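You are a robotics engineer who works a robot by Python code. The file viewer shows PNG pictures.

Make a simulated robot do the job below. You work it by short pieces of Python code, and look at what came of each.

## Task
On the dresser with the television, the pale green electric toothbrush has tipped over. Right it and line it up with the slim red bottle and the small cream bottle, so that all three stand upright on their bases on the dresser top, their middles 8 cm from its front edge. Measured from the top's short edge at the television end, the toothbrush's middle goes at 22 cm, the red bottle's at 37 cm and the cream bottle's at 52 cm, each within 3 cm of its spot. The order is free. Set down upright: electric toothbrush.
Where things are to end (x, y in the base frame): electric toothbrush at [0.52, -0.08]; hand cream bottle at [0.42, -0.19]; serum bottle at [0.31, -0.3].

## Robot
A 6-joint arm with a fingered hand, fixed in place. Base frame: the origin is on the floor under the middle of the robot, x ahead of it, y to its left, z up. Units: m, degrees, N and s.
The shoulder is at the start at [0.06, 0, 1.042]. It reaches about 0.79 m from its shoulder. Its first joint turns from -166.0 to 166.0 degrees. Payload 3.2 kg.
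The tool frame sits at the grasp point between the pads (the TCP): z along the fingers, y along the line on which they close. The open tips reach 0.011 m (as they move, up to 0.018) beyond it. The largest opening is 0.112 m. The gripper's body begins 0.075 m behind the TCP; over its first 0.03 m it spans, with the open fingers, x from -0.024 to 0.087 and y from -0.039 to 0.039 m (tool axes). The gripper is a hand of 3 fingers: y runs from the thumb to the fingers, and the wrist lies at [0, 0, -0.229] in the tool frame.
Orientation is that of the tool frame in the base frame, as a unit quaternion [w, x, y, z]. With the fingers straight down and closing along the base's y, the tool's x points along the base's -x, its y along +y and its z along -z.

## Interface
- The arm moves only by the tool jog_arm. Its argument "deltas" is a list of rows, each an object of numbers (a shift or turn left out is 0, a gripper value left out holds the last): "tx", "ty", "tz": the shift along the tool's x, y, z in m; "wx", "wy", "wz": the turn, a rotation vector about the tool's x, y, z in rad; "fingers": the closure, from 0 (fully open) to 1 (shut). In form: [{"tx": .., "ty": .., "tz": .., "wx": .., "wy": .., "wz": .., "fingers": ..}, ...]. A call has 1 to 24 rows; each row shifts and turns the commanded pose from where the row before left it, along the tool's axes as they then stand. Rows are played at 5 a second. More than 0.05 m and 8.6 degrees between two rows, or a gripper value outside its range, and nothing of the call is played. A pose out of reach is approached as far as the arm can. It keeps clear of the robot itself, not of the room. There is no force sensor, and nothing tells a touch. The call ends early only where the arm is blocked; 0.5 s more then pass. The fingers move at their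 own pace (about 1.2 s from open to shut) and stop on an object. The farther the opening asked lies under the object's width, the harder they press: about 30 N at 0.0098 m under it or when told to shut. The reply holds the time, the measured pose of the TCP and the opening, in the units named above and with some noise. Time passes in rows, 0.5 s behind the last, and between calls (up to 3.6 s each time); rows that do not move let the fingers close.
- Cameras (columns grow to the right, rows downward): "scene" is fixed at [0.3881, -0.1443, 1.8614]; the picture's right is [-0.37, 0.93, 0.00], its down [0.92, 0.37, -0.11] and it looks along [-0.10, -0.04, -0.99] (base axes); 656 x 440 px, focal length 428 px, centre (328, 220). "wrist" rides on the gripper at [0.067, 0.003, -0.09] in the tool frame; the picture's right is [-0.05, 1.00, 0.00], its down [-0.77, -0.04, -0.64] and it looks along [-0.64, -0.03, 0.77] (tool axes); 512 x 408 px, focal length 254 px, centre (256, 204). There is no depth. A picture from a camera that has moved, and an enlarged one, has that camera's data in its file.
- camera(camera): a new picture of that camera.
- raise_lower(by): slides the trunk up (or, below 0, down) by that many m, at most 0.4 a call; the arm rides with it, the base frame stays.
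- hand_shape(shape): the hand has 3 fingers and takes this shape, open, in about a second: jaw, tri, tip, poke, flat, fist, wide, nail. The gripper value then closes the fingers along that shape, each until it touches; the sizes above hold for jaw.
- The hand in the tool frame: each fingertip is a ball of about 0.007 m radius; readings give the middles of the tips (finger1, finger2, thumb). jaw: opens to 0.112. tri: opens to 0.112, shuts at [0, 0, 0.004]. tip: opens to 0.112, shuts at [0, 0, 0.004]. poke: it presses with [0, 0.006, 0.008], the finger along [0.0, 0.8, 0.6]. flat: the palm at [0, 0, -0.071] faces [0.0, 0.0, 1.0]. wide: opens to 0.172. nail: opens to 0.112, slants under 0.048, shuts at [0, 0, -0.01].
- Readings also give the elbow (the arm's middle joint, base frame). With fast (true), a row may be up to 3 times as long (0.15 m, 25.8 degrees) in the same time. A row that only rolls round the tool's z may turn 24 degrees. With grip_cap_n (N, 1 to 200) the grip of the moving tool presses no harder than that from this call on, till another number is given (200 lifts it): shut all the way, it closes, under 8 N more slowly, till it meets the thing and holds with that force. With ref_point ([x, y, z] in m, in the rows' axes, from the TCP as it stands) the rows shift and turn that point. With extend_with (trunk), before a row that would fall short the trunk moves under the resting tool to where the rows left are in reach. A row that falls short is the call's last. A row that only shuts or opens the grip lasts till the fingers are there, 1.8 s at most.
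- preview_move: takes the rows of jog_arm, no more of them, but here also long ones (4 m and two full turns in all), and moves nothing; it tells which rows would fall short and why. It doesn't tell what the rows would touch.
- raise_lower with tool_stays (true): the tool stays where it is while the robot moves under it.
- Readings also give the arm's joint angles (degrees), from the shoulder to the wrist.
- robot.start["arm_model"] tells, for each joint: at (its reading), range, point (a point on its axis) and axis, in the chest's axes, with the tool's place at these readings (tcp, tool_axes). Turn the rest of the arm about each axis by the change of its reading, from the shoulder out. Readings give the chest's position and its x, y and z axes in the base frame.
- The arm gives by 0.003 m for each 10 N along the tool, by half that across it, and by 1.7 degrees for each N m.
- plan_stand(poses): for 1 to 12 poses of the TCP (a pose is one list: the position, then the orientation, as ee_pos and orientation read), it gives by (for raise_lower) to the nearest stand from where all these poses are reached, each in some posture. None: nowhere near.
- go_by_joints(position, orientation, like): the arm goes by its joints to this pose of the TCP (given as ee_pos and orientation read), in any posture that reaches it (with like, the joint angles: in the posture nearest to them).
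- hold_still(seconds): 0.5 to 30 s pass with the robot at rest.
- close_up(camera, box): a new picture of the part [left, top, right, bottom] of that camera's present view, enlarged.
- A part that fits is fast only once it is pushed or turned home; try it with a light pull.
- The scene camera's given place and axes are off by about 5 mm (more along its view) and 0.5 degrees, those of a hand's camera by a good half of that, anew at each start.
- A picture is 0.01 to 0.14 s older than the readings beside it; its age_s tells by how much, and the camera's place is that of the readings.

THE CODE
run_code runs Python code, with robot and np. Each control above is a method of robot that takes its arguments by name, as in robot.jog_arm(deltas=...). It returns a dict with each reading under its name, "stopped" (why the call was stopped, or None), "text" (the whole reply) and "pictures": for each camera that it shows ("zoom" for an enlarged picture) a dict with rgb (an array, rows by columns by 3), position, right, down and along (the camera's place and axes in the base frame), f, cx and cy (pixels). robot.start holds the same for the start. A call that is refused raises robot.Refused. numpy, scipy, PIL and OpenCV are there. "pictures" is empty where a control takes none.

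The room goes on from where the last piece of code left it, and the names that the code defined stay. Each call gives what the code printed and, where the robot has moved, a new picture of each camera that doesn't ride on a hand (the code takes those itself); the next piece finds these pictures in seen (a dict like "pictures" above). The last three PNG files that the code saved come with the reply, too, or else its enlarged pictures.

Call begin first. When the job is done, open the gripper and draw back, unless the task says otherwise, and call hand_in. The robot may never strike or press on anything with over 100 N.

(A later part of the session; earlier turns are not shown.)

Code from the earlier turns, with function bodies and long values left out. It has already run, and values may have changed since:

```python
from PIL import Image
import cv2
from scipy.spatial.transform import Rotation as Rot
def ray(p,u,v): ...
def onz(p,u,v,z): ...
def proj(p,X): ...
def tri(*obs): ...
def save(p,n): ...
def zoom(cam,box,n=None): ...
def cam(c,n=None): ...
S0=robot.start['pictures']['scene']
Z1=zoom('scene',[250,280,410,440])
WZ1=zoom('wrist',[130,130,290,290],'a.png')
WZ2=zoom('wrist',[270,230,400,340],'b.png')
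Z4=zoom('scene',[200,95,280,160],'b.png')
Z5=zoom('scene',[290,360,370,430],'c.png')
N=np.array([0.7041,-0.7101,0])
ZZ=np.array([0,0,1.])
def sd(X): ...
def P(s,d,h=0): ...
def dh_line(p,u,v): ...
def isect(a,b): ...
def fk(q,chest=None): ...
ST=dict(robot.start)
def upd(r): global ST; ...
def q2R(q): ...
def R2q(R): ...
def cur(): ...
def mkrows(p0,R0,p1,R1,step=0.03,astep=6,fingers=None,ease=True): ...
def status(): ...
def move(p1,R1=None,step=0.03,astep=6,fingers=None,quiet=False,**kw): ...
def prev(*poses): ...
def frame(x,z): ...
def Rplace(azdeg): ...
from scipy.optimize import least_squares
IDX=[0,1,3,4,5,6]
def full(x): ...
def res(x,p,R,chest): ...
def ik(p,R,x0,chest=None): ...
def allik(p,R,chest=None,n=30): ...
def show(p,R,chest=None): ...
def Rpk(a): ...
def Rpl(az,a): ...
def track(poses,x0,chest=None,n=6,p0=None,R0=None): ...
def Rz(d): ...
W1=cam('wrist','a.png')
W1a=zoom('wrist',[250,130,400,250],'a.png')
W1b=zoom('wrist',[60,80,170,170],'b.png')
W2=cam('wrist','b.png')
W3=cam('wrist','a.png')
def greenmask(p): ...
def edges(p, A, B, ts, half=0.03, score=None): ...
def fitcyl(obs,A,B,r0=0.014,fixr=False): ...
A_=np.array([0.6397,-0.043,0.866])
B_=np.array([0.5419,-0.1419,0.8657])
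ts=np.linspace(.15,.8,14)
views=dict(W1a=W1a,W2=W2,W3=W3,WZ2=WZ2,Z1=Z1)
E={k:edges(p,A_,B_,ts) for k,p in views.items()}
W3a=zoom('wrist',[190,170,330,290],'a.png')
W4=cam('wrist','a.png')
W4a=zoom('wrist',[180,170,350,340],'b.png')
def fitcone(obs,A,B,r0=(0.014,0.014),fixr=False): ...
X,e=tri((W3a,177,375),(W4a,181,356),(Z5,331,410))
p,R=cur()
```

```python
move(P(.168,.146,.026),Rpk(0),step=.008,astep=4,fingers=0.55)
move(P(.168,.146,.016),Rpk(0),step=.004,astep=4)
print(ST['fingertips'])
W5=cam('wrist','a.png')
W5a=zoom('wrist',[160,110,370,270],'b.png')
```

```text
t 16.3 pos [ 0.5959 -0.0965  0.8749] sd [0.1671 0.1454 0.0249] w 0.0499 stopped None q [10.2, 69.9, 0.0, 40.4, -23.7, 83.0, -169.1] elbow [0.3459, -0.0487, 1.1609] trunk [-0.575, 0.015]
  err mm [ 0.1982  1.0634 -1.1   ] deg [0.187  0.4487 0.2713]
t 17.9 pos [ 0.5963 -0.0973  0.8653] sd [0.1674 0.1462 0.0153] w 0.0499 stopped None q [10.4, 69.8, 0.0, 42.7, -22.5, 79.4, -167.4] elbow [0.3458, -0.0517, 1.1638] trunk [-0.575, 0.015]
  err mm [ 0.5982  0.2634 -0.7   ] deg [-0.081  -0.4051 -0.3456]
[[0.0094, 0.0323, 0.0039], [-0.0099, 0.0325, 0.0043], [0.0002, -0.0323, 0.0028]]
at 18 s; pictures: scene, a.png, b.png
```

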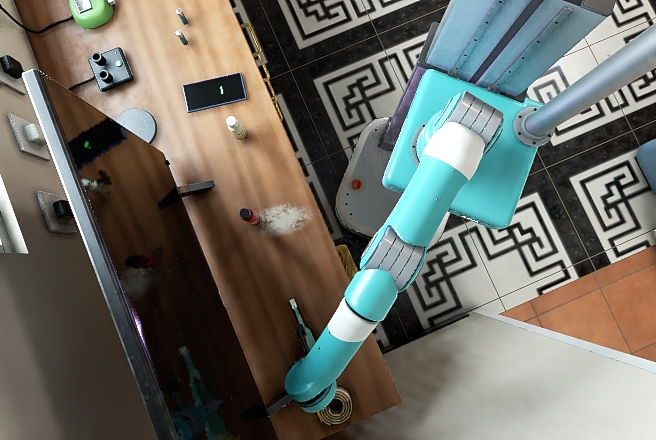

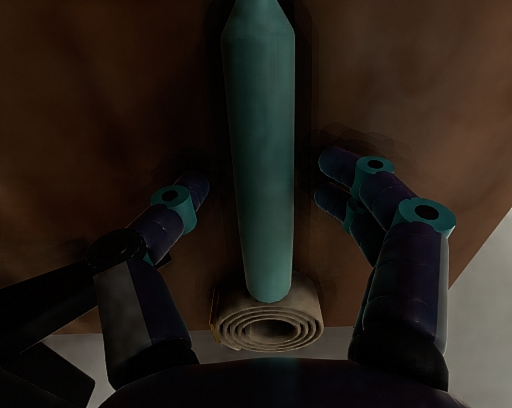

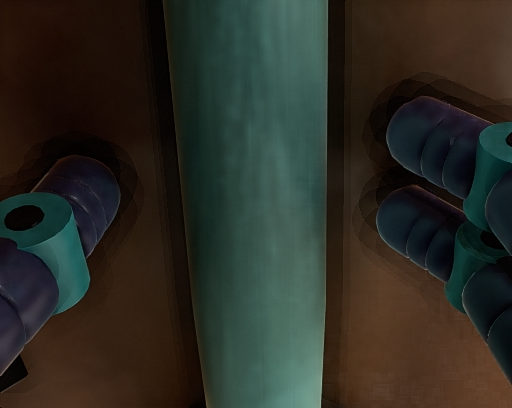

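```python
E['W5']=edges(W5,A_+N*.004,B_+N*.004,ts);views['W5']=W5
for ks in (['W2','W3','W4','W5'],['W3','W4','W5']):
    a,b,r,e=fitcone([(views[k],E[k]) for k in ks],A_,B_);print(ks,sd(a),sd(b),r,e)
upd(robot.jog_arm(deltas=[dict(fingers=f) for f in (0.6,0.65,0.7,0.74,0.78)],grip_cap_n=20));status();print(ST['fingertips'])
upd(robot.jog_arm(deltas=[dict(fingers=1.0),{},{}],grip_cap_n=20));status();print(ST['fingertips']);print(ST['text'])
W6=cam('wrist','a.png')
```

```text
['W2', 'W3', 'W4', 'W5'] [0.0983 0.143  0.0125] [0.2374 0.1433 0.0129] [0.0152 0.012 ] 0.5240098974621555
['W3', 'W4', 'W5'] [0.0983 0.143  0.0126] [0.2374 0.1431 0.0201] [0.0149 0.0112] 0.42261465746182625
t 19.6 pos [ 0.5965 -0.0973  0.8649] sd [0.1672 0.1464 0.0149] w 0.0245 stopped None q [10.4, 69.8, 0.0, 42.7, -22.5, 79.4, -167.4] elbow [0.3458, -0.0517, 1.1638] trunk [-0.575, 0.015]
[[0.0102, 0.0186, 0.0041], [-0.0096, 0.0194, 0.0046], [-0.0002, -0.017, 0.0031]]
t 20.8 pos [ 0.5965 -0.0972  0.8649] sd [0.1672 0.1463 0.0149] w 0.0226 stopped None q [10.4, 69.8, 0.0, 42.7, -22.5, 79.4, -167.4] elbow [0.3458, -0.0517, 1.1638] trunk [-0.575, 0.015]
[[0.0098, 0.0168, 0.0032], [-0.01, 0.017, 0.0036], [0.0, -0.0179, 0.0029]]
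t: 20.8
ee_pos: [0.5965, -0.0972, 0.8649]
orientation: [0.003, -0.379, 0.926, -0.001]
gripper_width: 0.0226
shape: jaw
fingertips: [[0.0098, 0.0168, 0.0032], [-0.01, 0.017, 0.0036], [0.0, -0.0179, 0.0029]]
joint angles: [10.4, 69.8, 0.0, 42.7, -22.5, 79.4, -167.4]
elbow: [0.3458, -0.0517, 1.1638]
joints allow a turn about the tool's z of: [340.0, 0.0]
trunk travel left (down, up): [-0.575, 0.015]
chest position: [-0.0007, -0.001, 1.0916]
chest axes: [[1.0, 0.0, -0.0001], [0.0, 1.0, 0.0], [0.0001, 0.0, 1.0]]
at 21 s; pictures: scene, a.png
```

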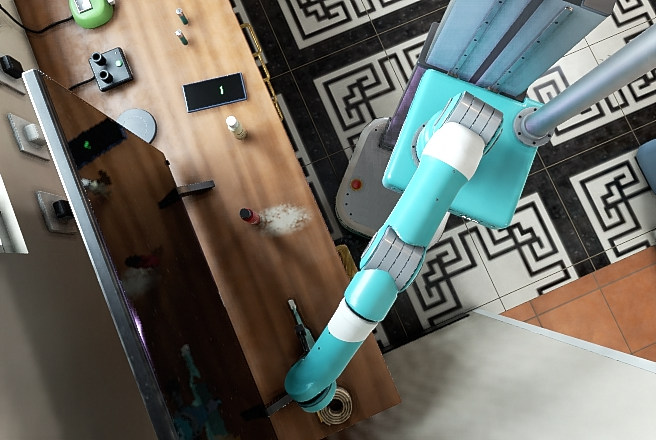

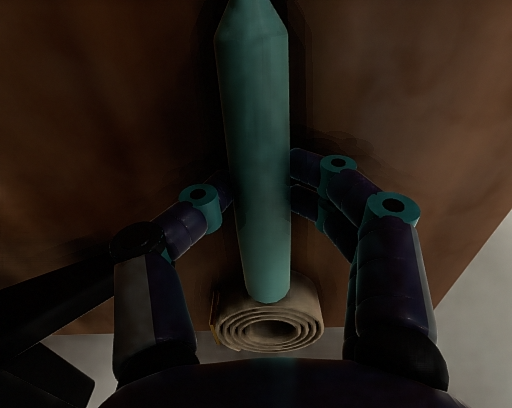

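```python
move(P(.173,.146,.03),Rpk(0),step=.004,astep=4)
W7=cam('wrist','a.png')
move(P(.19,.135,.07),Rpk(0),step=.01,astep=4)
print(ST['fingertips'])
W8=cam('wrist','b.png')
```

```text
t 22.7 pos [ 0.5921 -0.1005  0.8799] sd [0.1726 0.1455 0.0299] w 0.0221 stopped None q [10.7, 67.8, 0.0, 43.5, -23.5, 81.4, -168.3] elbow [0.3412, -0.051, 1.1692] trunk [-0.575, 0.015]
  err mm [-0.0513  0.5839 -0.1   ] deg [-0.2993  0.1247 -0.1962]
t 24.6 pos [ 0.5721 -0.1069  0.9218] sd [0.1913 0.136  0.0718] w 0.0221 stopped None q [11.9, 58.5, 0.0, 53.8, -22.8, 80.5, -169.9] elbow [0.326, -0.0543, 1.2182] trunk [-0.575, 0.015]
  err mm [-0.2345 -1.6575  1.8   ] deg [0.2307 0.3429 0.1654]
[[0.0098, 0.0168, 0.0032], [-0.01, 0.017, 0.0036], [0.0, -0.0179, 0.0029]]
at 25 s; pictures: scene, a.png, b.png
```

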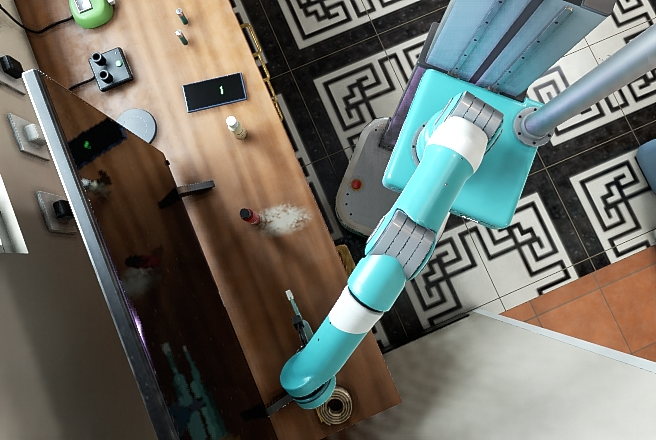

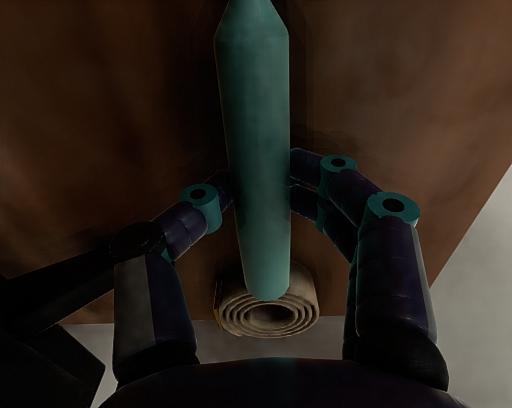

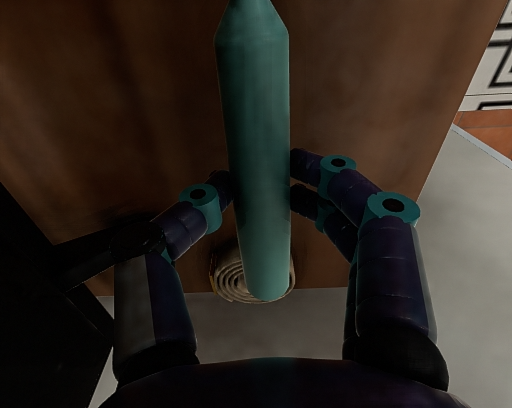

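```python
CHn=np.array(ST['chest position'])
poses=[(P(.21,.09,.12),Rz(-8)@Rpk(0)),(P(.22,.085,.15),Rpl(-60,0)),(P(.22,.087,.08),Rpl(-60,0))]
track(poses,np.array(ST['joint angles'])[IDX],CHn,n=5)
prev(*poses)
```

```text
[  12   55   58  -22   79 -167] 0.0 tcp [0.2  0.13 0.08] wrist [0.19 0.13 0.31] 
[  11   52   63  -22   77 -165] 0.0 tcp [0.2  0.12 0.09] wrist [0.2  0.12 0.32] 
[  11   49   67  -21   76 -163] 0.0 tcp [0.2  0.11 0.1 ] wrist [0.2  0.11 0.33] 
[  11   46   70  -21   75 -160] 0.0 tcp [0.21 0.1  0.11] wrist [0.21 0.1  0.34] 
[  10   43   74  -21   75 -158] 0.0 tcp [0.21 0.09 0.12] wrist [0.21 0.09 0.35] 
--
[   1   43   75  -43   76 -153] 0.0 tcp [0.21 0.09 0.13] wrist [0.15 0.04 0.34] 
[  -7   43   81  -65   78 -147] 0.0 tcp [0.21 0.09 0.13] wrist [ 0.12 -0.02  0.31] 
[ -13   45   90  -87   82 -141] 0.0 tcp [0.22 0.09 0.14] wrist [ 0.11 -0.07  0.26] 
[ -17   48  101 -110   90 -137] 0.0 tcp [0.22 0.09 0.14] wrist [ 0.12 -0.11  0.21] 
[ -18   53  112 -135  105 -138] 0.0 tcp [0.22 0.08 0.15] wrist [ 0.16 -0.14  0.15] 
--
[ -17   55  111 -135  105 -137] 0.0 tcp [0.22 0.09 0.14] wrist [ 0.16 -0.14  0.14] 
[ -17   58  109 -136  106 -136] 0.0 tcp [0.22 0.09 0.12] wrist [ 0.16 -0.14  0.12] 
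[ -17   61  108 -136  106 -135] 0.0 tcp [0.22 0.09 0.11] wrist [ 0.16 -0.13  0.11] 
[ -17   63  106 -136  106 -134] 0.0 tcp [0.22 0.09 0.09] wrist [ 0.16 -0.13  0.09] 
[ -17   66  105 -136  107 -133] 0.0 tcp [0.22 0.09 0.08] wrist [ 0.16 -0.13  0.08] 
--
6 every row is in reach
fingertips at the last pose, as now bent (base frame): [[0.506, -0.104, 0.939], [0.505, -0.104, 0.919], [0.535, -0.086, 0.929]]
at 25 s; pictures: scene
```

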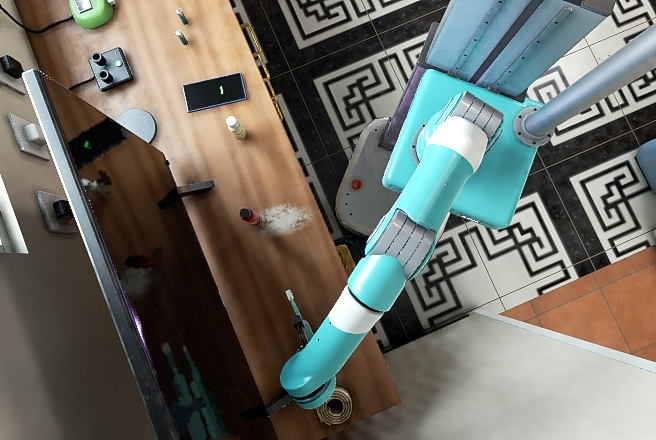

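```python
print('wall',sd(onz(S0,475,310,0)),sd(onz(S0,385,355,0)))
move(*poses[0],step=.015,astep=4)
move(*poses[1],step=.015,astep=3.5)
W9=cam('wrist','a.png')
```

```text
wall [-0.0703 -0.472  -0.85  ] [-0.0899 -0.0418 -0.85  ]
t 26.6 pos [ 0.5266 -0.0869  0.9686] sd [0.2096 0.0898 0.1186] w 0.0223 stopped None q [10.5, 42.6, 0.0, 74.8, -20.3, 73.1, -157.7] elbow [0.2799, -0.0396, 1.286] trunk [-0.575, 0.015]
  err mm [ 0.152  0.47  -1.4  ] deg [-0.073  -0.5073 -0.032 ]
t 34.9 pos [ 0.5165 -0.091   1.0012] sd [0.2196 0.0856 0.1512] w 0.0223 stopped None q [-17.3, 52.8, 0.0, 111.7, -134.9, 104.5, -138.0] elbow [0.3031, 0.076, 1.2459] trunk [-0.575, 0.015]
  err mm [ 0.6735 -0.1395  1.2   ] deg [ 0.2214  0.0593 -0.0929]
at 35 s; pictures: scene, a.png
```

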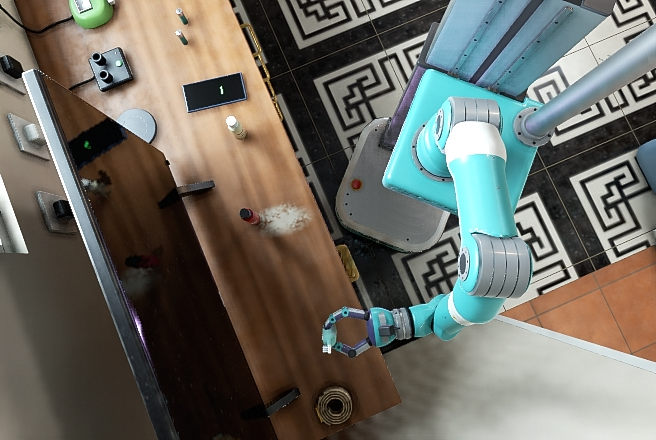

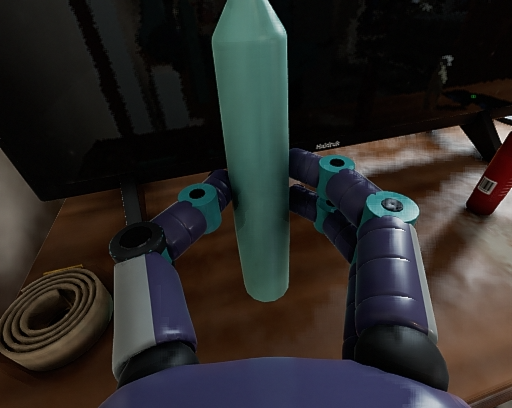

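```python
S9=zoom('scene',[295,305,385,365],'a.png')
W9a=zoom('wrist',[200,220,330,320],'b.png')
p,R=cur()
A2=p+R@np.array([-.076,0,0]);B2=p+R@np.array([.07,0,0])
E9=edges(W9,A2,B2,np.linspace(.08,.9,25))
im=W9['rgb'].copy();im=cv2.resize(im,None,fx=2,fy=2)
for l,r,t in E9:
    for q in (l,r): cv2.circle(im,(int(q[0]*2),int(q[1]*2)),2,(255,0,0),-1)
Image.fromarray(im).save('c.png')
print(proj(S9,A2),proj(S9,p),proj(S9,B2),proj(S9,p+R@np.array([.125,0,0])))
```

```text
[249.4469 195.2591] [249.1304 237.9501] [248.784 284.676] [248.4646 327.761 ]
at 35 s; pictures: a.png, b.png, c.png
```

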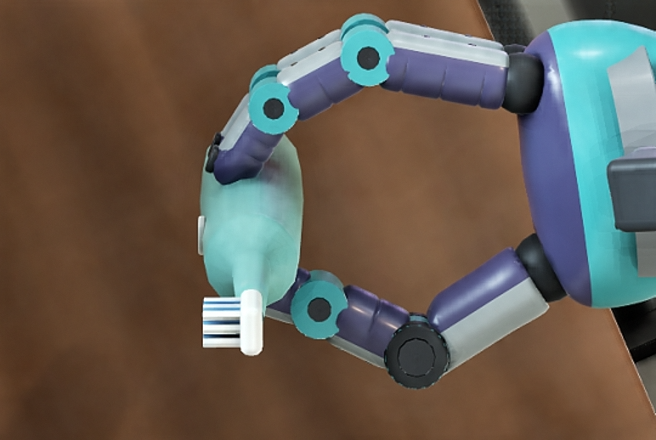

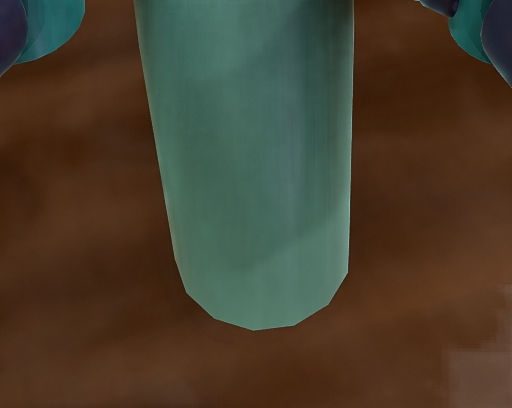

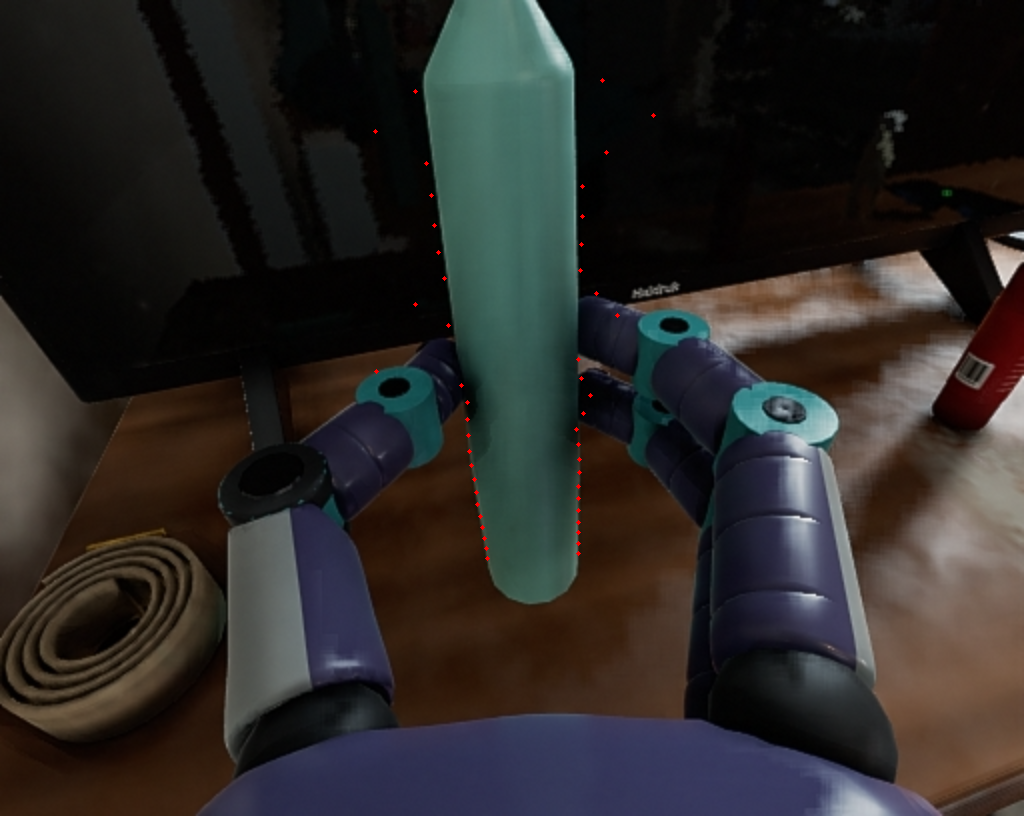

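```python
def shifted(p,R,off):
    q=dict(p);q['position']=np.array(p['position'])+R@np.array(off);return q
gs=lambda a:(a[...,1]-a[...,0]-8)
E9=edges(W9,A2,B2,np.linspace(.05,.85,30),score=gs)
E9=[e for e in E9]
for off in ([0,0,0],[0,-.0035,0]):
    Wc=shifted(W9,R,off)
    pts=[]
    for l,r,t in E9:
        m=[]
        for q in (l,r):
            o,d=ray(Wc,*q);o=R.T@(o-p);d=R.T@d;m.append(o+d*(-0.001-o[2])/d[2])
        pts.append(np.r_[(m[0]+m[1])/2,np.linalg.norm(m[0]-m[1])])
    pts=np.array(pts);k=np.polyfit(pts[:,0],pts[:,1],1);print(off,'lean deg',np.degrees(k[0]),'y0',k[1],np.std(pts[:,1]-np.polyval(k,pts[:,0])))
print(pts[::3])
o,d=ray(W9a,262,329);o=R.T@(o-p);d=R.T@d
for z in (-.014,-.016,-.018): print('base near rim',o+d*(z-o[2])/d[2])
print(R[:,0])
```

```text
[0, 0, 0] lean deg -1.2208018432362313 y0 0.0022315000852222897 0.0003453589244848489
[0, -0.0035, 0] lean deg -1.2208018432362318 y0 -0.0012684999147776952 0.000345358924484849
[[-0.0675  0.0003 -0.001   0.0265]
 [-0.0556 -0.     -0.001   0.0265]
 [-0.0436 -0.0005 -0.001   0.0263]
 [-0.0316 -0.0007 -0.001   0.0262]
 [-0.0197 -0.0013 -0.001   0.0251]
 [-0.0077 -0.0005 -0.001   0.0239]
 [ 0.0043 -0.0014 -0.001   0.024 ]
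 [ 0.0162 -0.0015 -0.001   0.0251]
 [ 0.0282 -0.0019 -0.001   0.0246]
 [ 0.0402 -0.0022 -0.001   0.0238]]
base near rim [-0.0667  0.0033 -0.014 ]
base near rim [-0.0632  0.0033 -0.016 ]
base near rim [-0.0596  0.0033 -0.018 ]
[ 0.001  -0.0039  1.    ]
at 35 s; pictures: none, as the robot has not moved
```

```python
Rp=Rpl(-60,0)@Rz(1.2)
T1=P(.212,.085,0);print(T1)
move(T1+[0,0,.125],Rp,step=.01,astep=3)
Wa=cam('wrist')
move(T1+[0,0,.094],Rp,step=.008,astep=3)
Wb=cam('wrist','a.png')
Wbz=zoom('wrist',[200,240,330,340],'b.png')
Sb=zoom('scene',[295,300,385,360],'c.png')
```

```text
[ 0.5215 -0.0852  0.85  ]
t 36.5 pos [ 0.5214 -0.0853  0.9736] sd [0.2121 0.085  0.1236] w 0.0223 stopped None q [-18.0, 58.2, 0.0, 107.8, -134.7, 105.4, -136.1] elbow [0.3165, 0.0843, 1.2185] trunk [-0.575, 0.015]
  err mm [-0.1073 -0.0723 -1.4   ] deg [-0.0984  0.2846 -0.2731]
t 38.3 pos [ 0.5206 -0.0847  0.9446] sd [0.2123 0.084  0.0946] w 0.0223 stopped None q [-18.0, 63.5, 0.0, 105.4, -135.7, 106.2, -133.1] elbow [0.3237, 0.0881, 1.1969] trunk [-0.575, 0.015]
  err mm [-0.9073  0.5277  0.6   ] deg [ 0.0845 -0.202   0.3793]
at 38 s; pictures: scene, a.png, b.png, c.png
```

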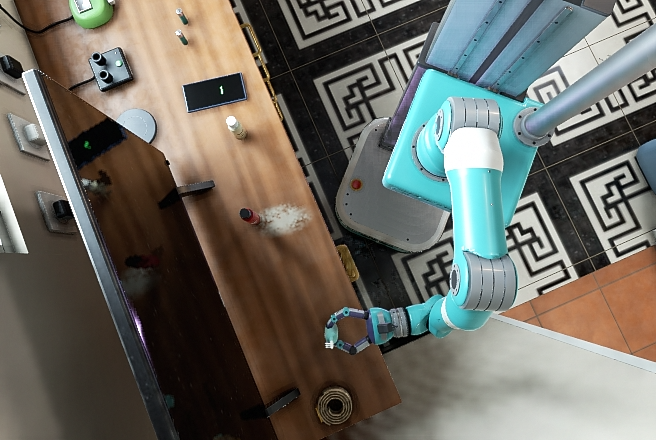

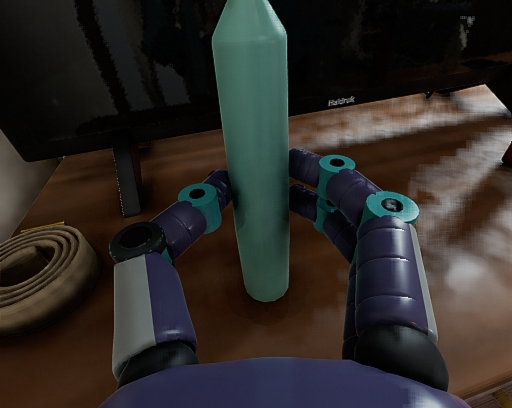

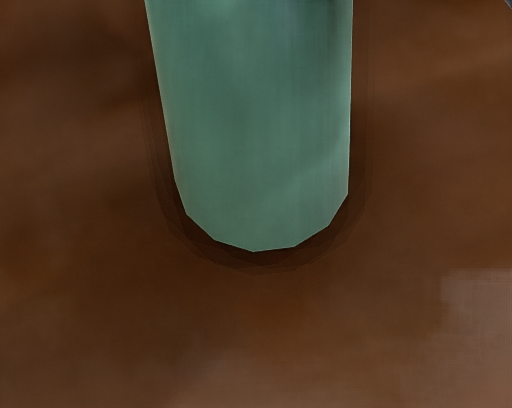

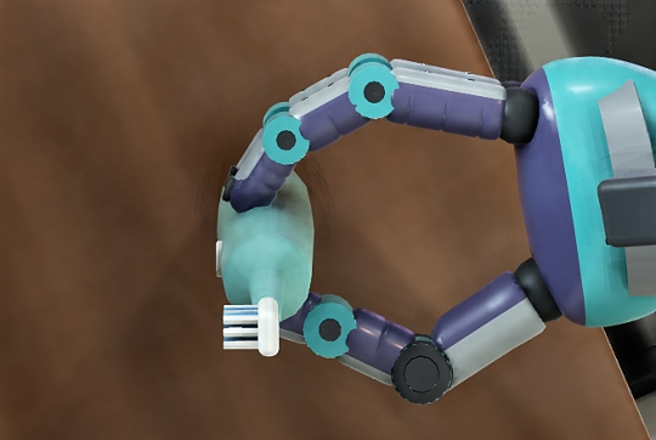

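```python
def rim():
    z=zoom('wrist',[225,265,310,330]);a=z['rgb'].astype(float);g=(a[...,1]-a[...,0])
    m=np.clip((g+5)/25,0,1)
    cols=m[:,225:275].sum(0).mean(); row=m[60:100];cx=(row*np.arange(row.shape[1])).sum()/row.sum()
    return z,cols,cx
def jogw(dw,**kw):
    p,R=cur();t=R.T@np.array(dw,float)
    return upd(robot.jog_arm(deltas=[dict(tx=float(t[0]),ty=float(t[1]),tz=float(t[2])),{}],**kw))
def rep():
    z,c,cx=rim();p,R=cur()
    print('h %.4f'%(p[2]-.85),p[:2],'rot',np.degrees(Rot.from_matrix(Rp.T@R).as_rotvec()).round(2),'rim %.2f %.2f'%(c,cx),'w',ST['gripper_width'],ST['stopped']);return z,c
z,c0=rep()
for d in (.005,.004,.003,.002,.002):
    jogw([0,0,-d]);z,c=rep()
    if abs(c-c0)>1.5:break
save(z,'a.png');cam('wrist','b.png');
```

```text
h 0.0946 [ 0.5206 -0.0847] rot [0.38 0.02 0.22] rim 229.79 247.47 w 0.0223 None
h 0.0900 [ 0.522  -0.0847] rot [ 0.38 -0.06  0.36] rim 229.81 247.59 w 0.0223 None
h 0.0857 [ 0.5188 -0.0847] rot [0.38 0.02 0.22] rim 229.91 247.65 w 0.0223 None
h 0.0820 [ 0.5215 -0.0853] rot [ 0.45 -0.02  0.29] rim 230.19 247.61 w 0.0223 None
h 0.0797 [ 0.5215 -0.0853] rot [0.38 0.02 0.22] rim 231.94 247.05 w 0.0223 None
at 41 s; pictures: scene, a.png, b.png
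```

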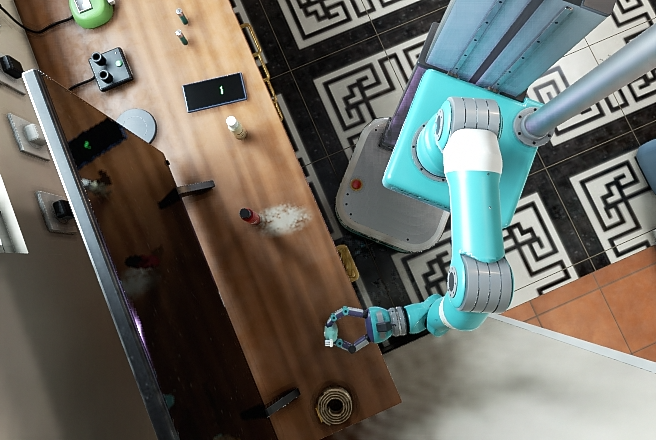

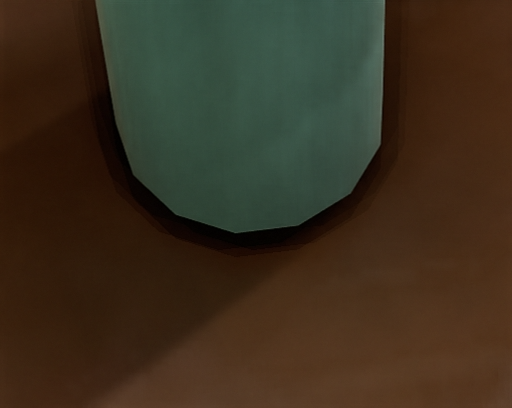

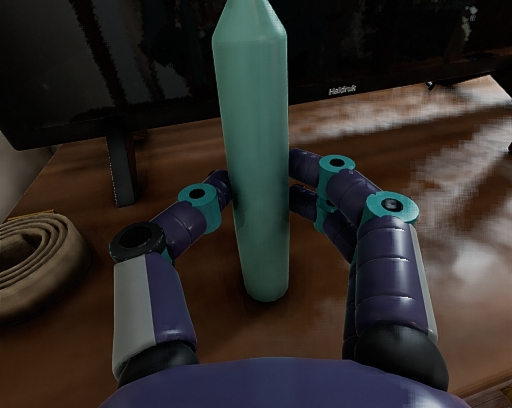

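```python
for i in range(2):
    jogw([0,0,-.0015]);z,c=rep();save(z,'ab'[i]+'.png')
    if abs(c-c0)>6:break
```

```text
h 0.0792 [ 0.5217 -0.0848] rot [ 0.31 -0.02  0.29] rim 233.56 238.54 w 0.0227 None
h 0.0779 [ 0.5227 -0.0846] rot [ 0.2  -0.05  0.18] rim 232.56 238.50 w 0.0227 None
at 42 s; pictures: scene, a.png, b.png
```

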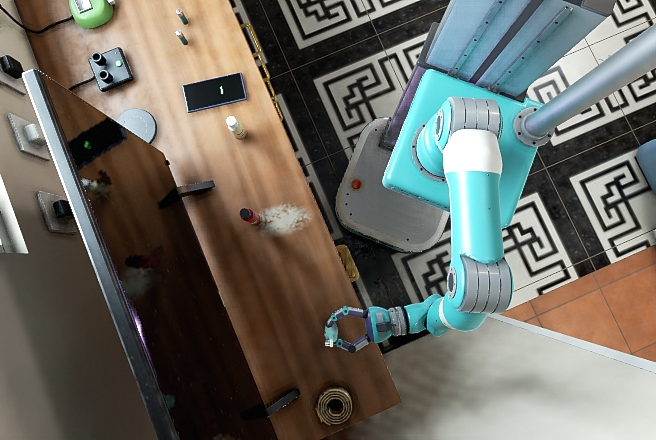

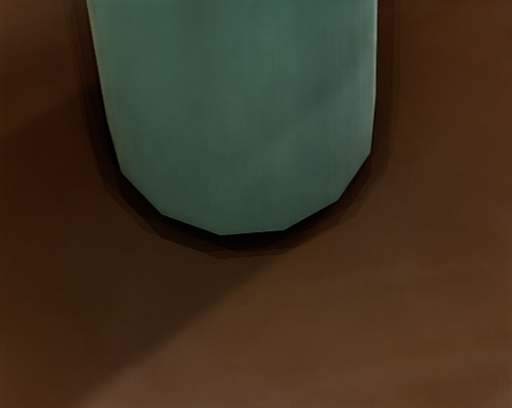

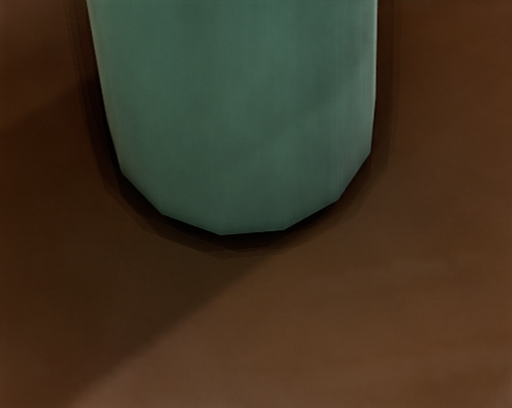

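```python
def bg():
    z=zoom('wrist',[60,120,160,220]);return z
def shift(a,b):
    g=lambda p:cv2.GaussianBlur(p['rgb'].astype(np.float32).mean(2),(0,0),1.5)
    A,B=g(a),g(b);t=A[270:370,240:380]
    m=cv2.matchTemplate(B,t,cv2.TM_CCOEFF_NORMED);_,v,_,l=cv2.minMaxLoc(m);return l[0]-240,l[1]-270,round(v,2)
b0=bg();save(b0,'c.png')
for i in range(2):
    jogw([0,0,-.0015]);z,c=rep();save(z,'ab'[i]+'.png');b1=bg();print('bg',shift(b0,b1));b0=b1
    if c<c0-3:break
```

```text
h 0.0754 [ 0.5207 -0.0851] rot [0.2  0.09 0.26] rim 229.83 240.25 w 0.0227 None
bg (0, -2, 1.0)
h 0.0751 [ 0.5208 -0.0855] rot [0.38 0.08 0.44] rim 230.84 241.27 w 0.0227 None
bg (-1, 1, 1.0)
at 43 s; pictures: scene, c.png, a.png, b.png
```

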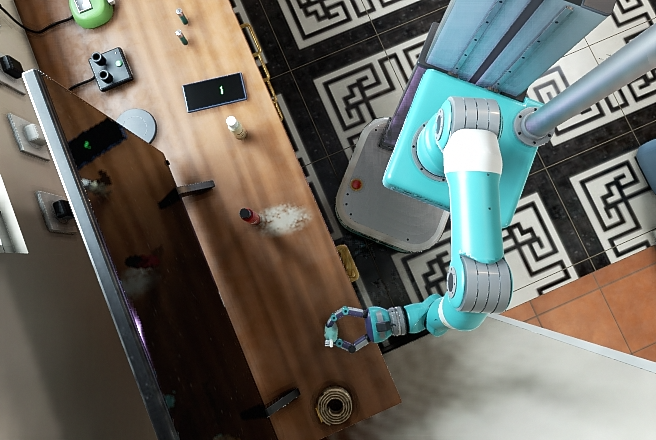

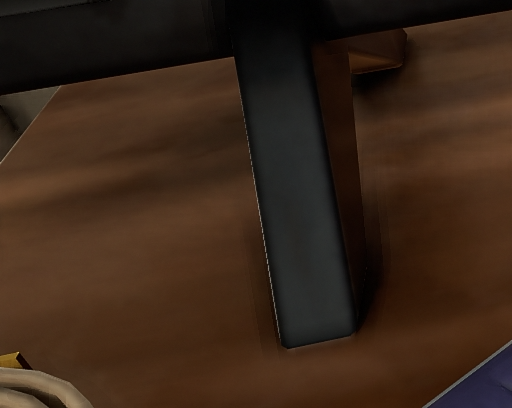

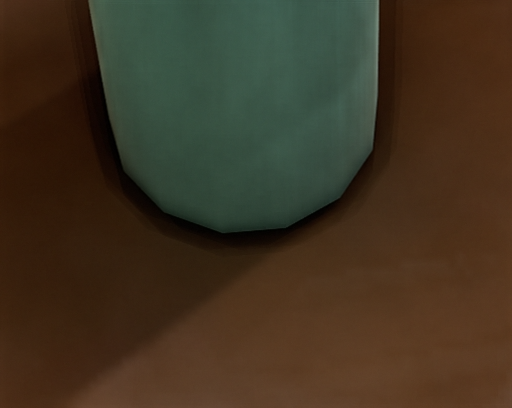

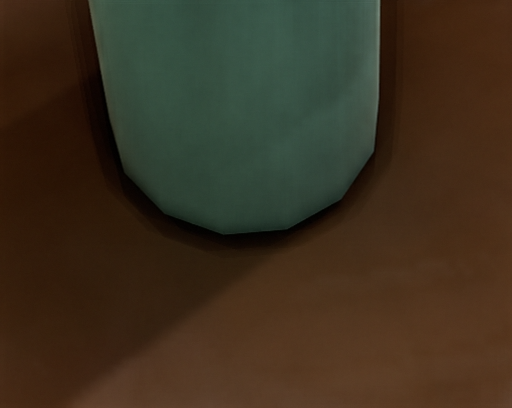

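```python
jogw([0,0,.0015]);z,c=rep();b1=bg();print('bg',shift(b0,b1));b0=b1
Wc_=cam('wrist','a.png');Sc=zoom('scene',[295,300,385,360],'b.png')
p,R=cur()
A2=p+R@np.array([-.076,0,0]);B2=p+R@np.array([.07,0,0])
def lean(W):
    E9=edges(W,A2,B2,np.linspace(.05,.85,30),score=gs);pts=[]
    for l,r,t in E9:
        m=[]
        for q in (l,r):
            o,d=ray(W,*q);o=R.T@(o-p);d=R.T@d;m.append(o+d*(-0.001-o[2])/d[2])
        pts.append((m[0]+m[1])/2)
    pts=np.array(pts);k=np.polyfit(pts[:,0],pts[:,1],1);a=R@np.array([1,k[0],0]);return np.degrees(k[0]),np.degrees(a[:2])
print(lean(Wc_))
print(proj(Sc,[p[0],p[1],.85]),proj(Sc,[p[0],p[1],.99]),proj(Sc,[p[0],p[1],1.07]))
```

```text
h 0.0754 [ 0.5207 -0.0854] rot [ 0.38 -0.06  0.36] rim 229.94 240.76 w 0.0227 None
bg (0, -1, 1.0)
(np.float64(-1.3857936678128393), array([-0.1223, -0.132 ]))
[259.3628 214.7912] [262.4488 289.9459] [264.7123 345.0708]
at 43 s; pictures: scene, a.png, b.png
```

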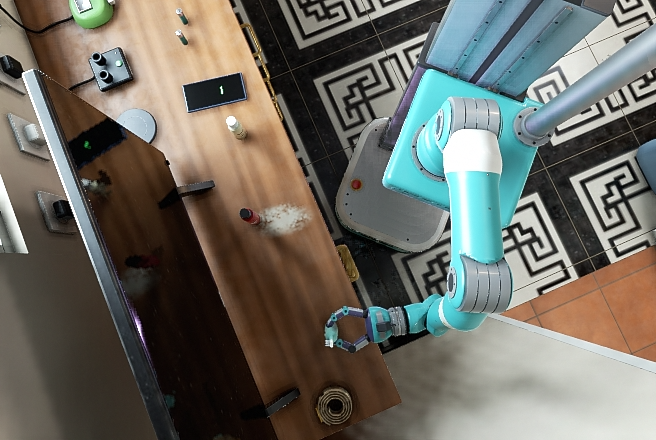

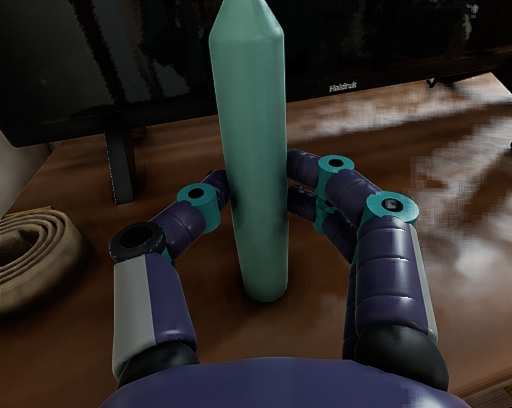

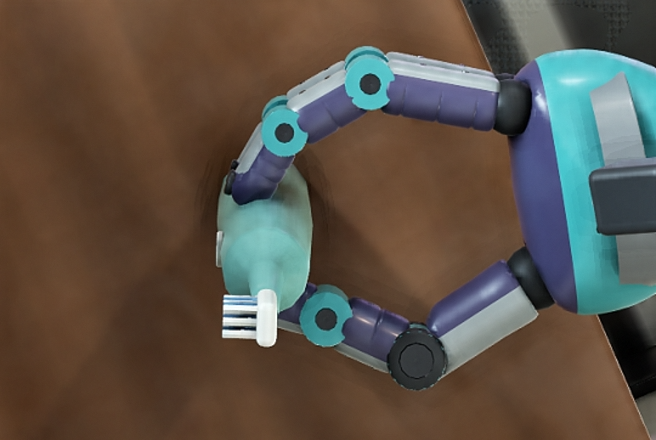

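```python
upd(robot.jog_arm(deltas=[dict(fingers=f) for f in (0.85,0.81,0.77,0.73,0.69,0.65,0.6,0.55,0.48,0.4)]+[{},{}]));status();print(ST['fingertips'])
cam('wrist','a.png');zoom('scene',[295,300,385,360],'b.png');
```

```text
t 48.0 pos [ 0.5208 -0.0855  0.925 ] sd [0.2127 0.0847 0.075 ] w 0.0664 stopped None q [-17.9, 66.7, 0.0, 103.4, -136.0, 106.5, -132.0] elbow [0.331, 0.0883, 1.1789] trunk [-0.575, 0.015]
[[0.0104, 0.0392, 0.0037], [-0.0097, 0.0392, 0.0042], [-0.0006, -0.0413, 0.0028]]
at 48 s; pictures: scene, a.png, b.png
```

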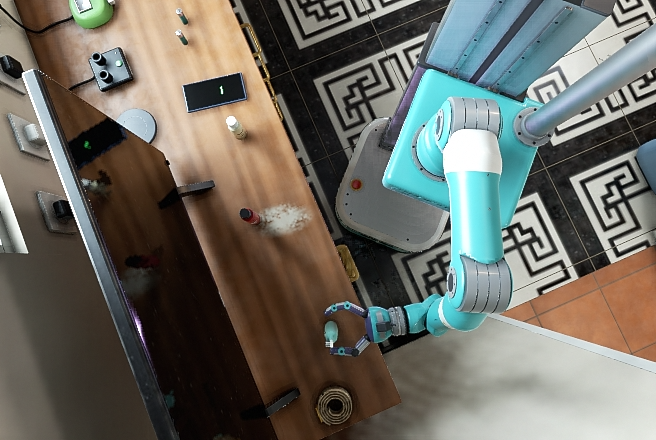

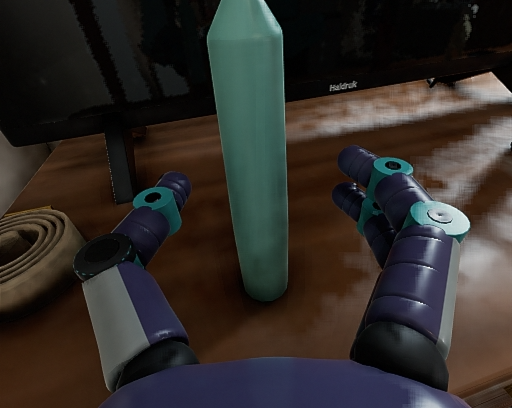

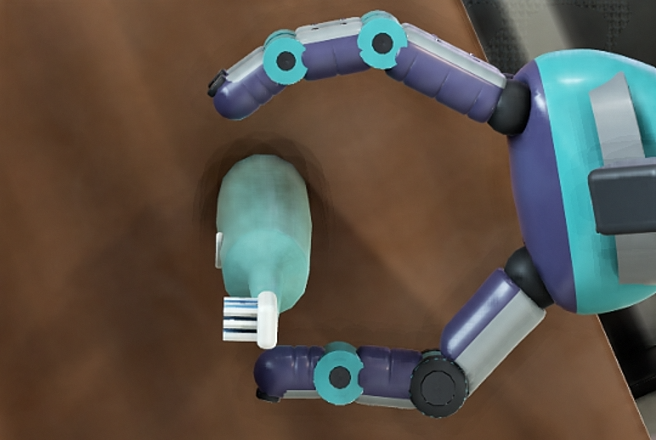

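```python
p,R=cur()
move(p-R[:,2]*0.08+[0,0,.01],R,step=.012)
Wd=cam('wrist','a.png')
Rb=frame(-N,-ZZ)
poses=[(P(.22,-.01,.27),Rpl(-60,0)),(P(.33,0.0,.27),Rz(-25)@Rpk(0)),(P(.50,.10,.22),Rb),(P(.512,.153,.085),Rb)]
track(poses,np.array(ST['joint angles'])[IDX],np.array(ST['chest position']),n=4)
prev(*poses)
```

```text
t 50.5 pos [ 0.4809 -0.016   0.9371] sd [0.1921 0.0072 0.0871] w 0.0664 stopped None q [-30.7, 64.4, 0.0, 106.8, -124.9, 109.6, -132.6] elbow [0.3019, 0.1439, 1.1921] trunk [-0.575, 0.015]
  err mm [0.4736 0.435  2.0823] deg [ 0.0698 -0.0412  0.0708]
[ -31   55  113 -124  110 -136] 0.0 tcp [0.2  0.   0.13] wrist [ 0.14 -0.22  0.13] 
[ -32   46  118 -124  110 -141] 0.0 tcp [ 0.21 -0.    0.18] wrist [ 0.15 -0.22  0.18] 
[ -32   38  121 -124  111 -147] 0.0 tcp [ 0.21 -0.01  0.22] wrist [ 0.16 -0.23  0.22] 
[ -33   29  123 -124  111 -154] 0.0 tcp [ 0.22 -0.01  0.27] wrist [ 0.16 -0.23  0.27] 
--
[ -27   24  110 -100  105 -151] 0.0 tcp [ 0.25 -0.01  0.27] wrist [ 0.13 -0.19  0.34] 
[ -17   18  100  -78  100 -150] 0.0 tcp [ 0.27 -0.    0.27] wrist [ 0.15 -0.13  0.42] 
[  -1   12   96  -53   94 -150] 0.0 tcp [ 0.3  -0.    0.27] wrist [ 0.22 -0.06  0.48] 
[  19    8   96  -27   90 -155] 0.0 tcp [0.33 0.   0.27] wrist [0.33 0.   0.5 ] 
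--
[  27   10   97  -26   87 -146] 0.0 tcp [0.37 0.02 0.26] wrist [0.37 0.02 0.49] 
[  35   13   96  -25   85 -137] 0.0 tcp [0.41 0.05 0.25] wrist [0.42 0.05 0.47] 
[  42   17   92  -24   84 -127] 0.0 tcp [0.46 0.07 0.23] wrist [0.46 0.07 0.46] 
[  48   22   87  -24   84 -117] 0.0 tcp [0.5  0.1  0.22] wrist [0.5  0.1  0.45] 
--
[  48   26   88  -22   78 -115] 0.0 tcp [0.5  0.11 0.19] wrist [0.5  0.11 0.41] 
[  49   31   88  -20   72 -113] 0.0 tcp [0.51 0.13 0.15] wrist [0.51 0.13 0.38] 
[  49   36   86  -18   67 -112] 0.0 tcp [0.51 0.14 0.12] wrist [0.51 0.14 0.35] 
[  49   42   84  -17   63 -111] 0.0 tcp [0.51 0.15 0.08] wrist [0.51 0.15 0.31] 
--
10 every row is in reach
fingertips at the last pose, as now bent (base frame): [[0.377, -0.31, 0.93], [0.391, -0.324, 0.93], [0.326, -0.374, 0.931]]
at 50 s; pictures: scene, a.png
```

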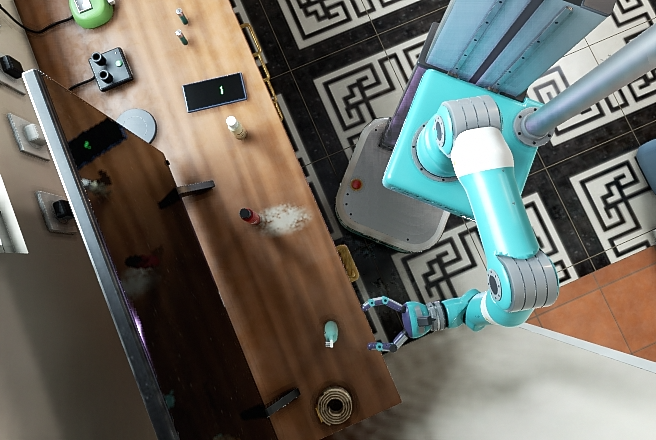

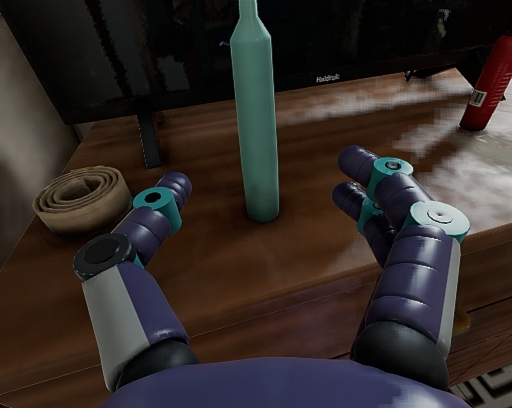

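```python
move(*poses[0],step=.025)
We=cam('wrist')
move(*poses[1],step=.025,astep=5)
move(*poses[2],step=.025,astep=5)
R1=cam('wrist','a.png')
```

```text
t 53.0 pos [ 0.4484 -0.023   1.1186] sd [ 0.2201 -0.0107  0.2686] w 0.0664 stopped None q [-32.7, 29.2, 0.0, 122.9, -123.8, 111.6, -154.0] elbow [0.2046, 0.0943, 1.3341] trunk [-0.575, 0.015]
  err mm [-0.537  0.401 -1.4  ] deg [ 0.0296 -0.1107 -0.3438]
t 59.6 pos [ 0.378  -0.1089  1.1196] sd [0.3306 0.0008 0.2696] w 0.0668 stopped None q [18.6, 8.2, 0.0, 95.9, -27.2, 90.8, -155.4] elbow [0.1359, -0.0231, 1.3779] trunk [-0.575, 0.015]
  err mm [ 0.133 -0.947 -0.4  ] deg [-0.1522  0.2061  0.1661]
t 63.3 pos [ 0.328  -0.2987  1.0724] sd [0.4997 0.1003 0.2224] w 0.0668 stopped None q [48.2, 22.1, 0.0, 86.9, -24.1, 84.0, -117.3] elbow [0.1536, -0.1055, 1.3513] trunk [-0.575, 0.015]
  err mm [ 0.44 -0.04  2.4 ] deg [ 0.0617 -0.1499  0.0651]
at 63 s; pictures: scene, a.png
```

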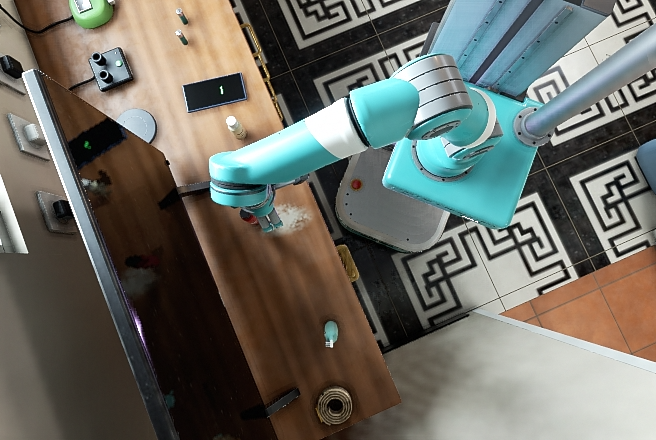

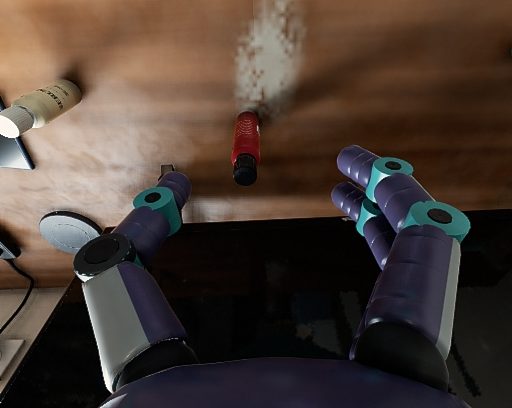

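```python
R1a=zoom('wrist',[196,100,296,195],'a.png')
R1b=zoom('wrist',[0,65,100,150],'b.png')
move(P(.509,.152,.165),Rb,step=.015)
R2=cam('wrist')
R2a=zoom('wrist',[200,70,320,210],'c.png')
```

```text
t 65.6 pos [ 0.3564 -0.342   1.0125] sd [0.51   0.1511 0.1625] w 0.0668 stopped None q [49.1, 35.4, 0.0, 77.9, -22.1, 78.7, -116.2] elbow [0.1904, -0.15, 1.3137] trunk [-0.575, 0.015]
  err mm [-1.3823 -0.0779 -2.5   ] deg [-0.0441 -0.1058  0.0651]
at 66 s; pictures: scene, a.png, b.png, c.png
```

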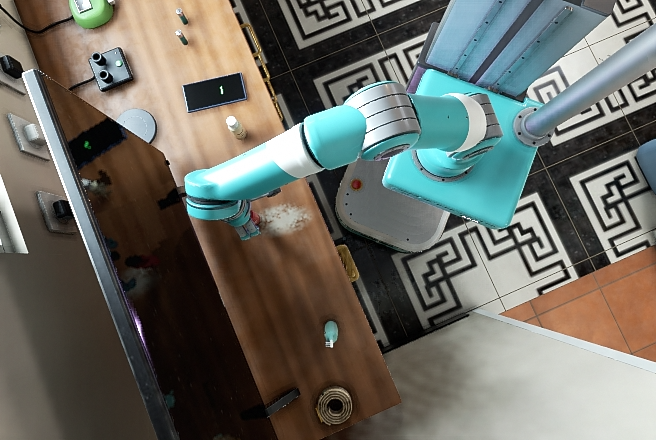

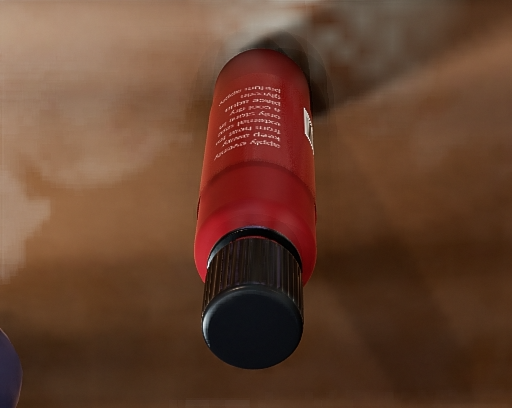

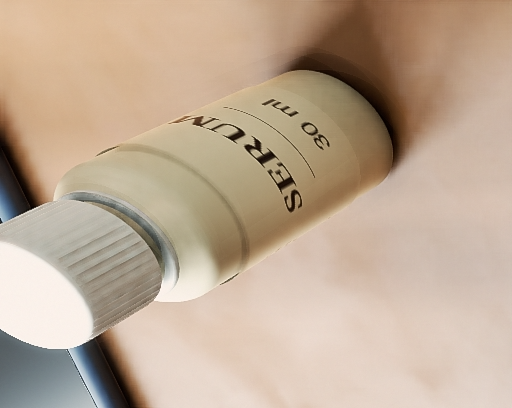

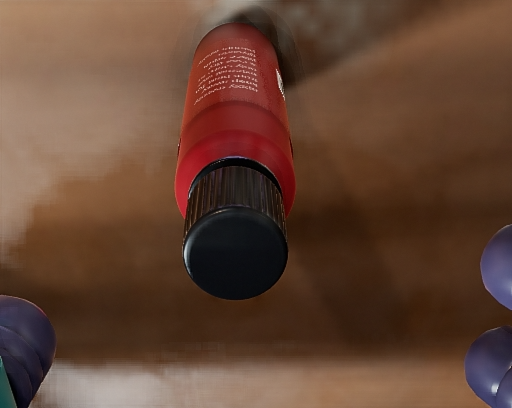

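```python
def fix(p):
    # tool y axis from the camera's axes
    ty=np.array(p['right'])*1.0+np.array(p['down'])*(-0.04)+np.array(p['along'])*(-0.03);ty/=np.linalg.norm(ty)
    q=dict(p);q['position']=np.array(p['position'])-0.0035*ty;return q
for obs in ([(fix(R1a),252,330),(fix(R2a),235,255)],[(fix(R1a),252,330),(fix(R2a),235,255),(fix(W1b),121,329)],[(fix(R1a),252,330),(fix(R2a),235,255),(fix(W1b),121,329),(fix(WZ1),298,373)]):
    X,e=tri(*obs);print(X,sd(X),e)
Xr=X
def drawcyl(p,c,rings,n):
    im=p['rgb'].copy()
    for h,r in rings:
        pts=np.array([proj(p,[c[0]+r*np.cos(a),c[1]+r*np.sin(a),.85+h]) for a in np.linspace(0,2*np.pi,40)])
        cv2.polylines(im,[np.round(pts).astype(np.int32)],True,(0,255,0),1)
    Image.fromarray(im).save(n)
rings=[(0.002,.0145),(.097,.0145),(Xr[2]-.85,.0105)]
drawcyl(fix(R2a),Xr,rings,'a.png');drawcyl(fix(W1b),Xr,rings,'b.png')
X,e=tri((fix(R1b),25,295),(Z4,267,174));print('cream top',X,sd(X),e)
```

```text
[ 0.3598 -0.3524  0.9665] [0.515  0.1609 0.1165] [array([-0.1, -0.1]), array([0. , 0.1])]
[ 0.358  -0.3498  0.9728] [0.5144 0.1578 0.1228] [array([0.7, 4.2]), array([1.9, 1.9]), array([-0.5, -6.1])]
[ 0.3582 -0.3501  0.9722] [0.5145 0.1581 0.1222] [array([0.5, 3.9]), array([1.6, 1.9]), array([ 0.3, -6.3]), array([-0.1,  0.2])]
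cream top [ 0.1741 -0.4627  0.9451] [0.7245 0.1084 0.0951] [array([-27.8, -20.7]), array([-9.3, 10.7])]
at 66 s; pictures: a.png, b.png
```

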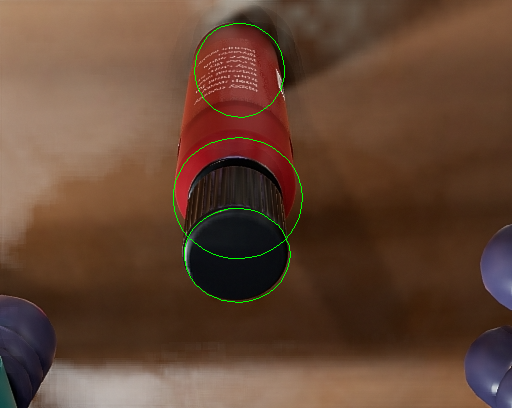

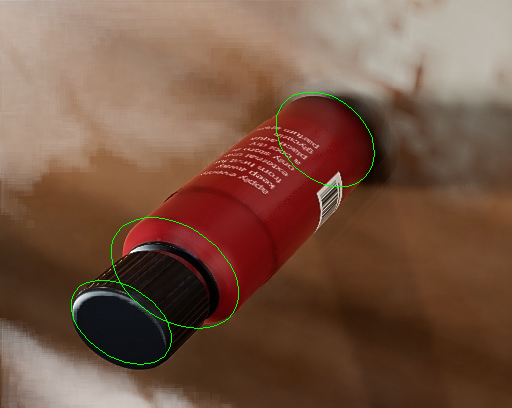

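```python
move(P(.5148,.158,.15),Rb,step=.01,quiet=True)
move(P(.5148,.158,.077),Rb,step=.012)
R3=cam('wrist','a.png')
p,R=cur()
drawcyl(fix(R3),P(.5148,.158),[(0.002,.0142),(.073,.0142),(.122,.0103)],'a.png')
```

```text
t 68.6 pos [ 0.3586 -0.3498  0.9275] sd [0.514  0.1582 0.0775] w 0.0668 stopped None q [49.6, 43.5, 0.0, 82.6, -16.9, 62.9, -111.5] elbow [0.2065, -0.1728, 1.2828] trunk [-0.575, 0.015]
  err mm [0.7117 0.4665 0.5   ] deg [ 0.0617 -0.1499  0.0651]
at 69 s; pictures: scene, a.png
```

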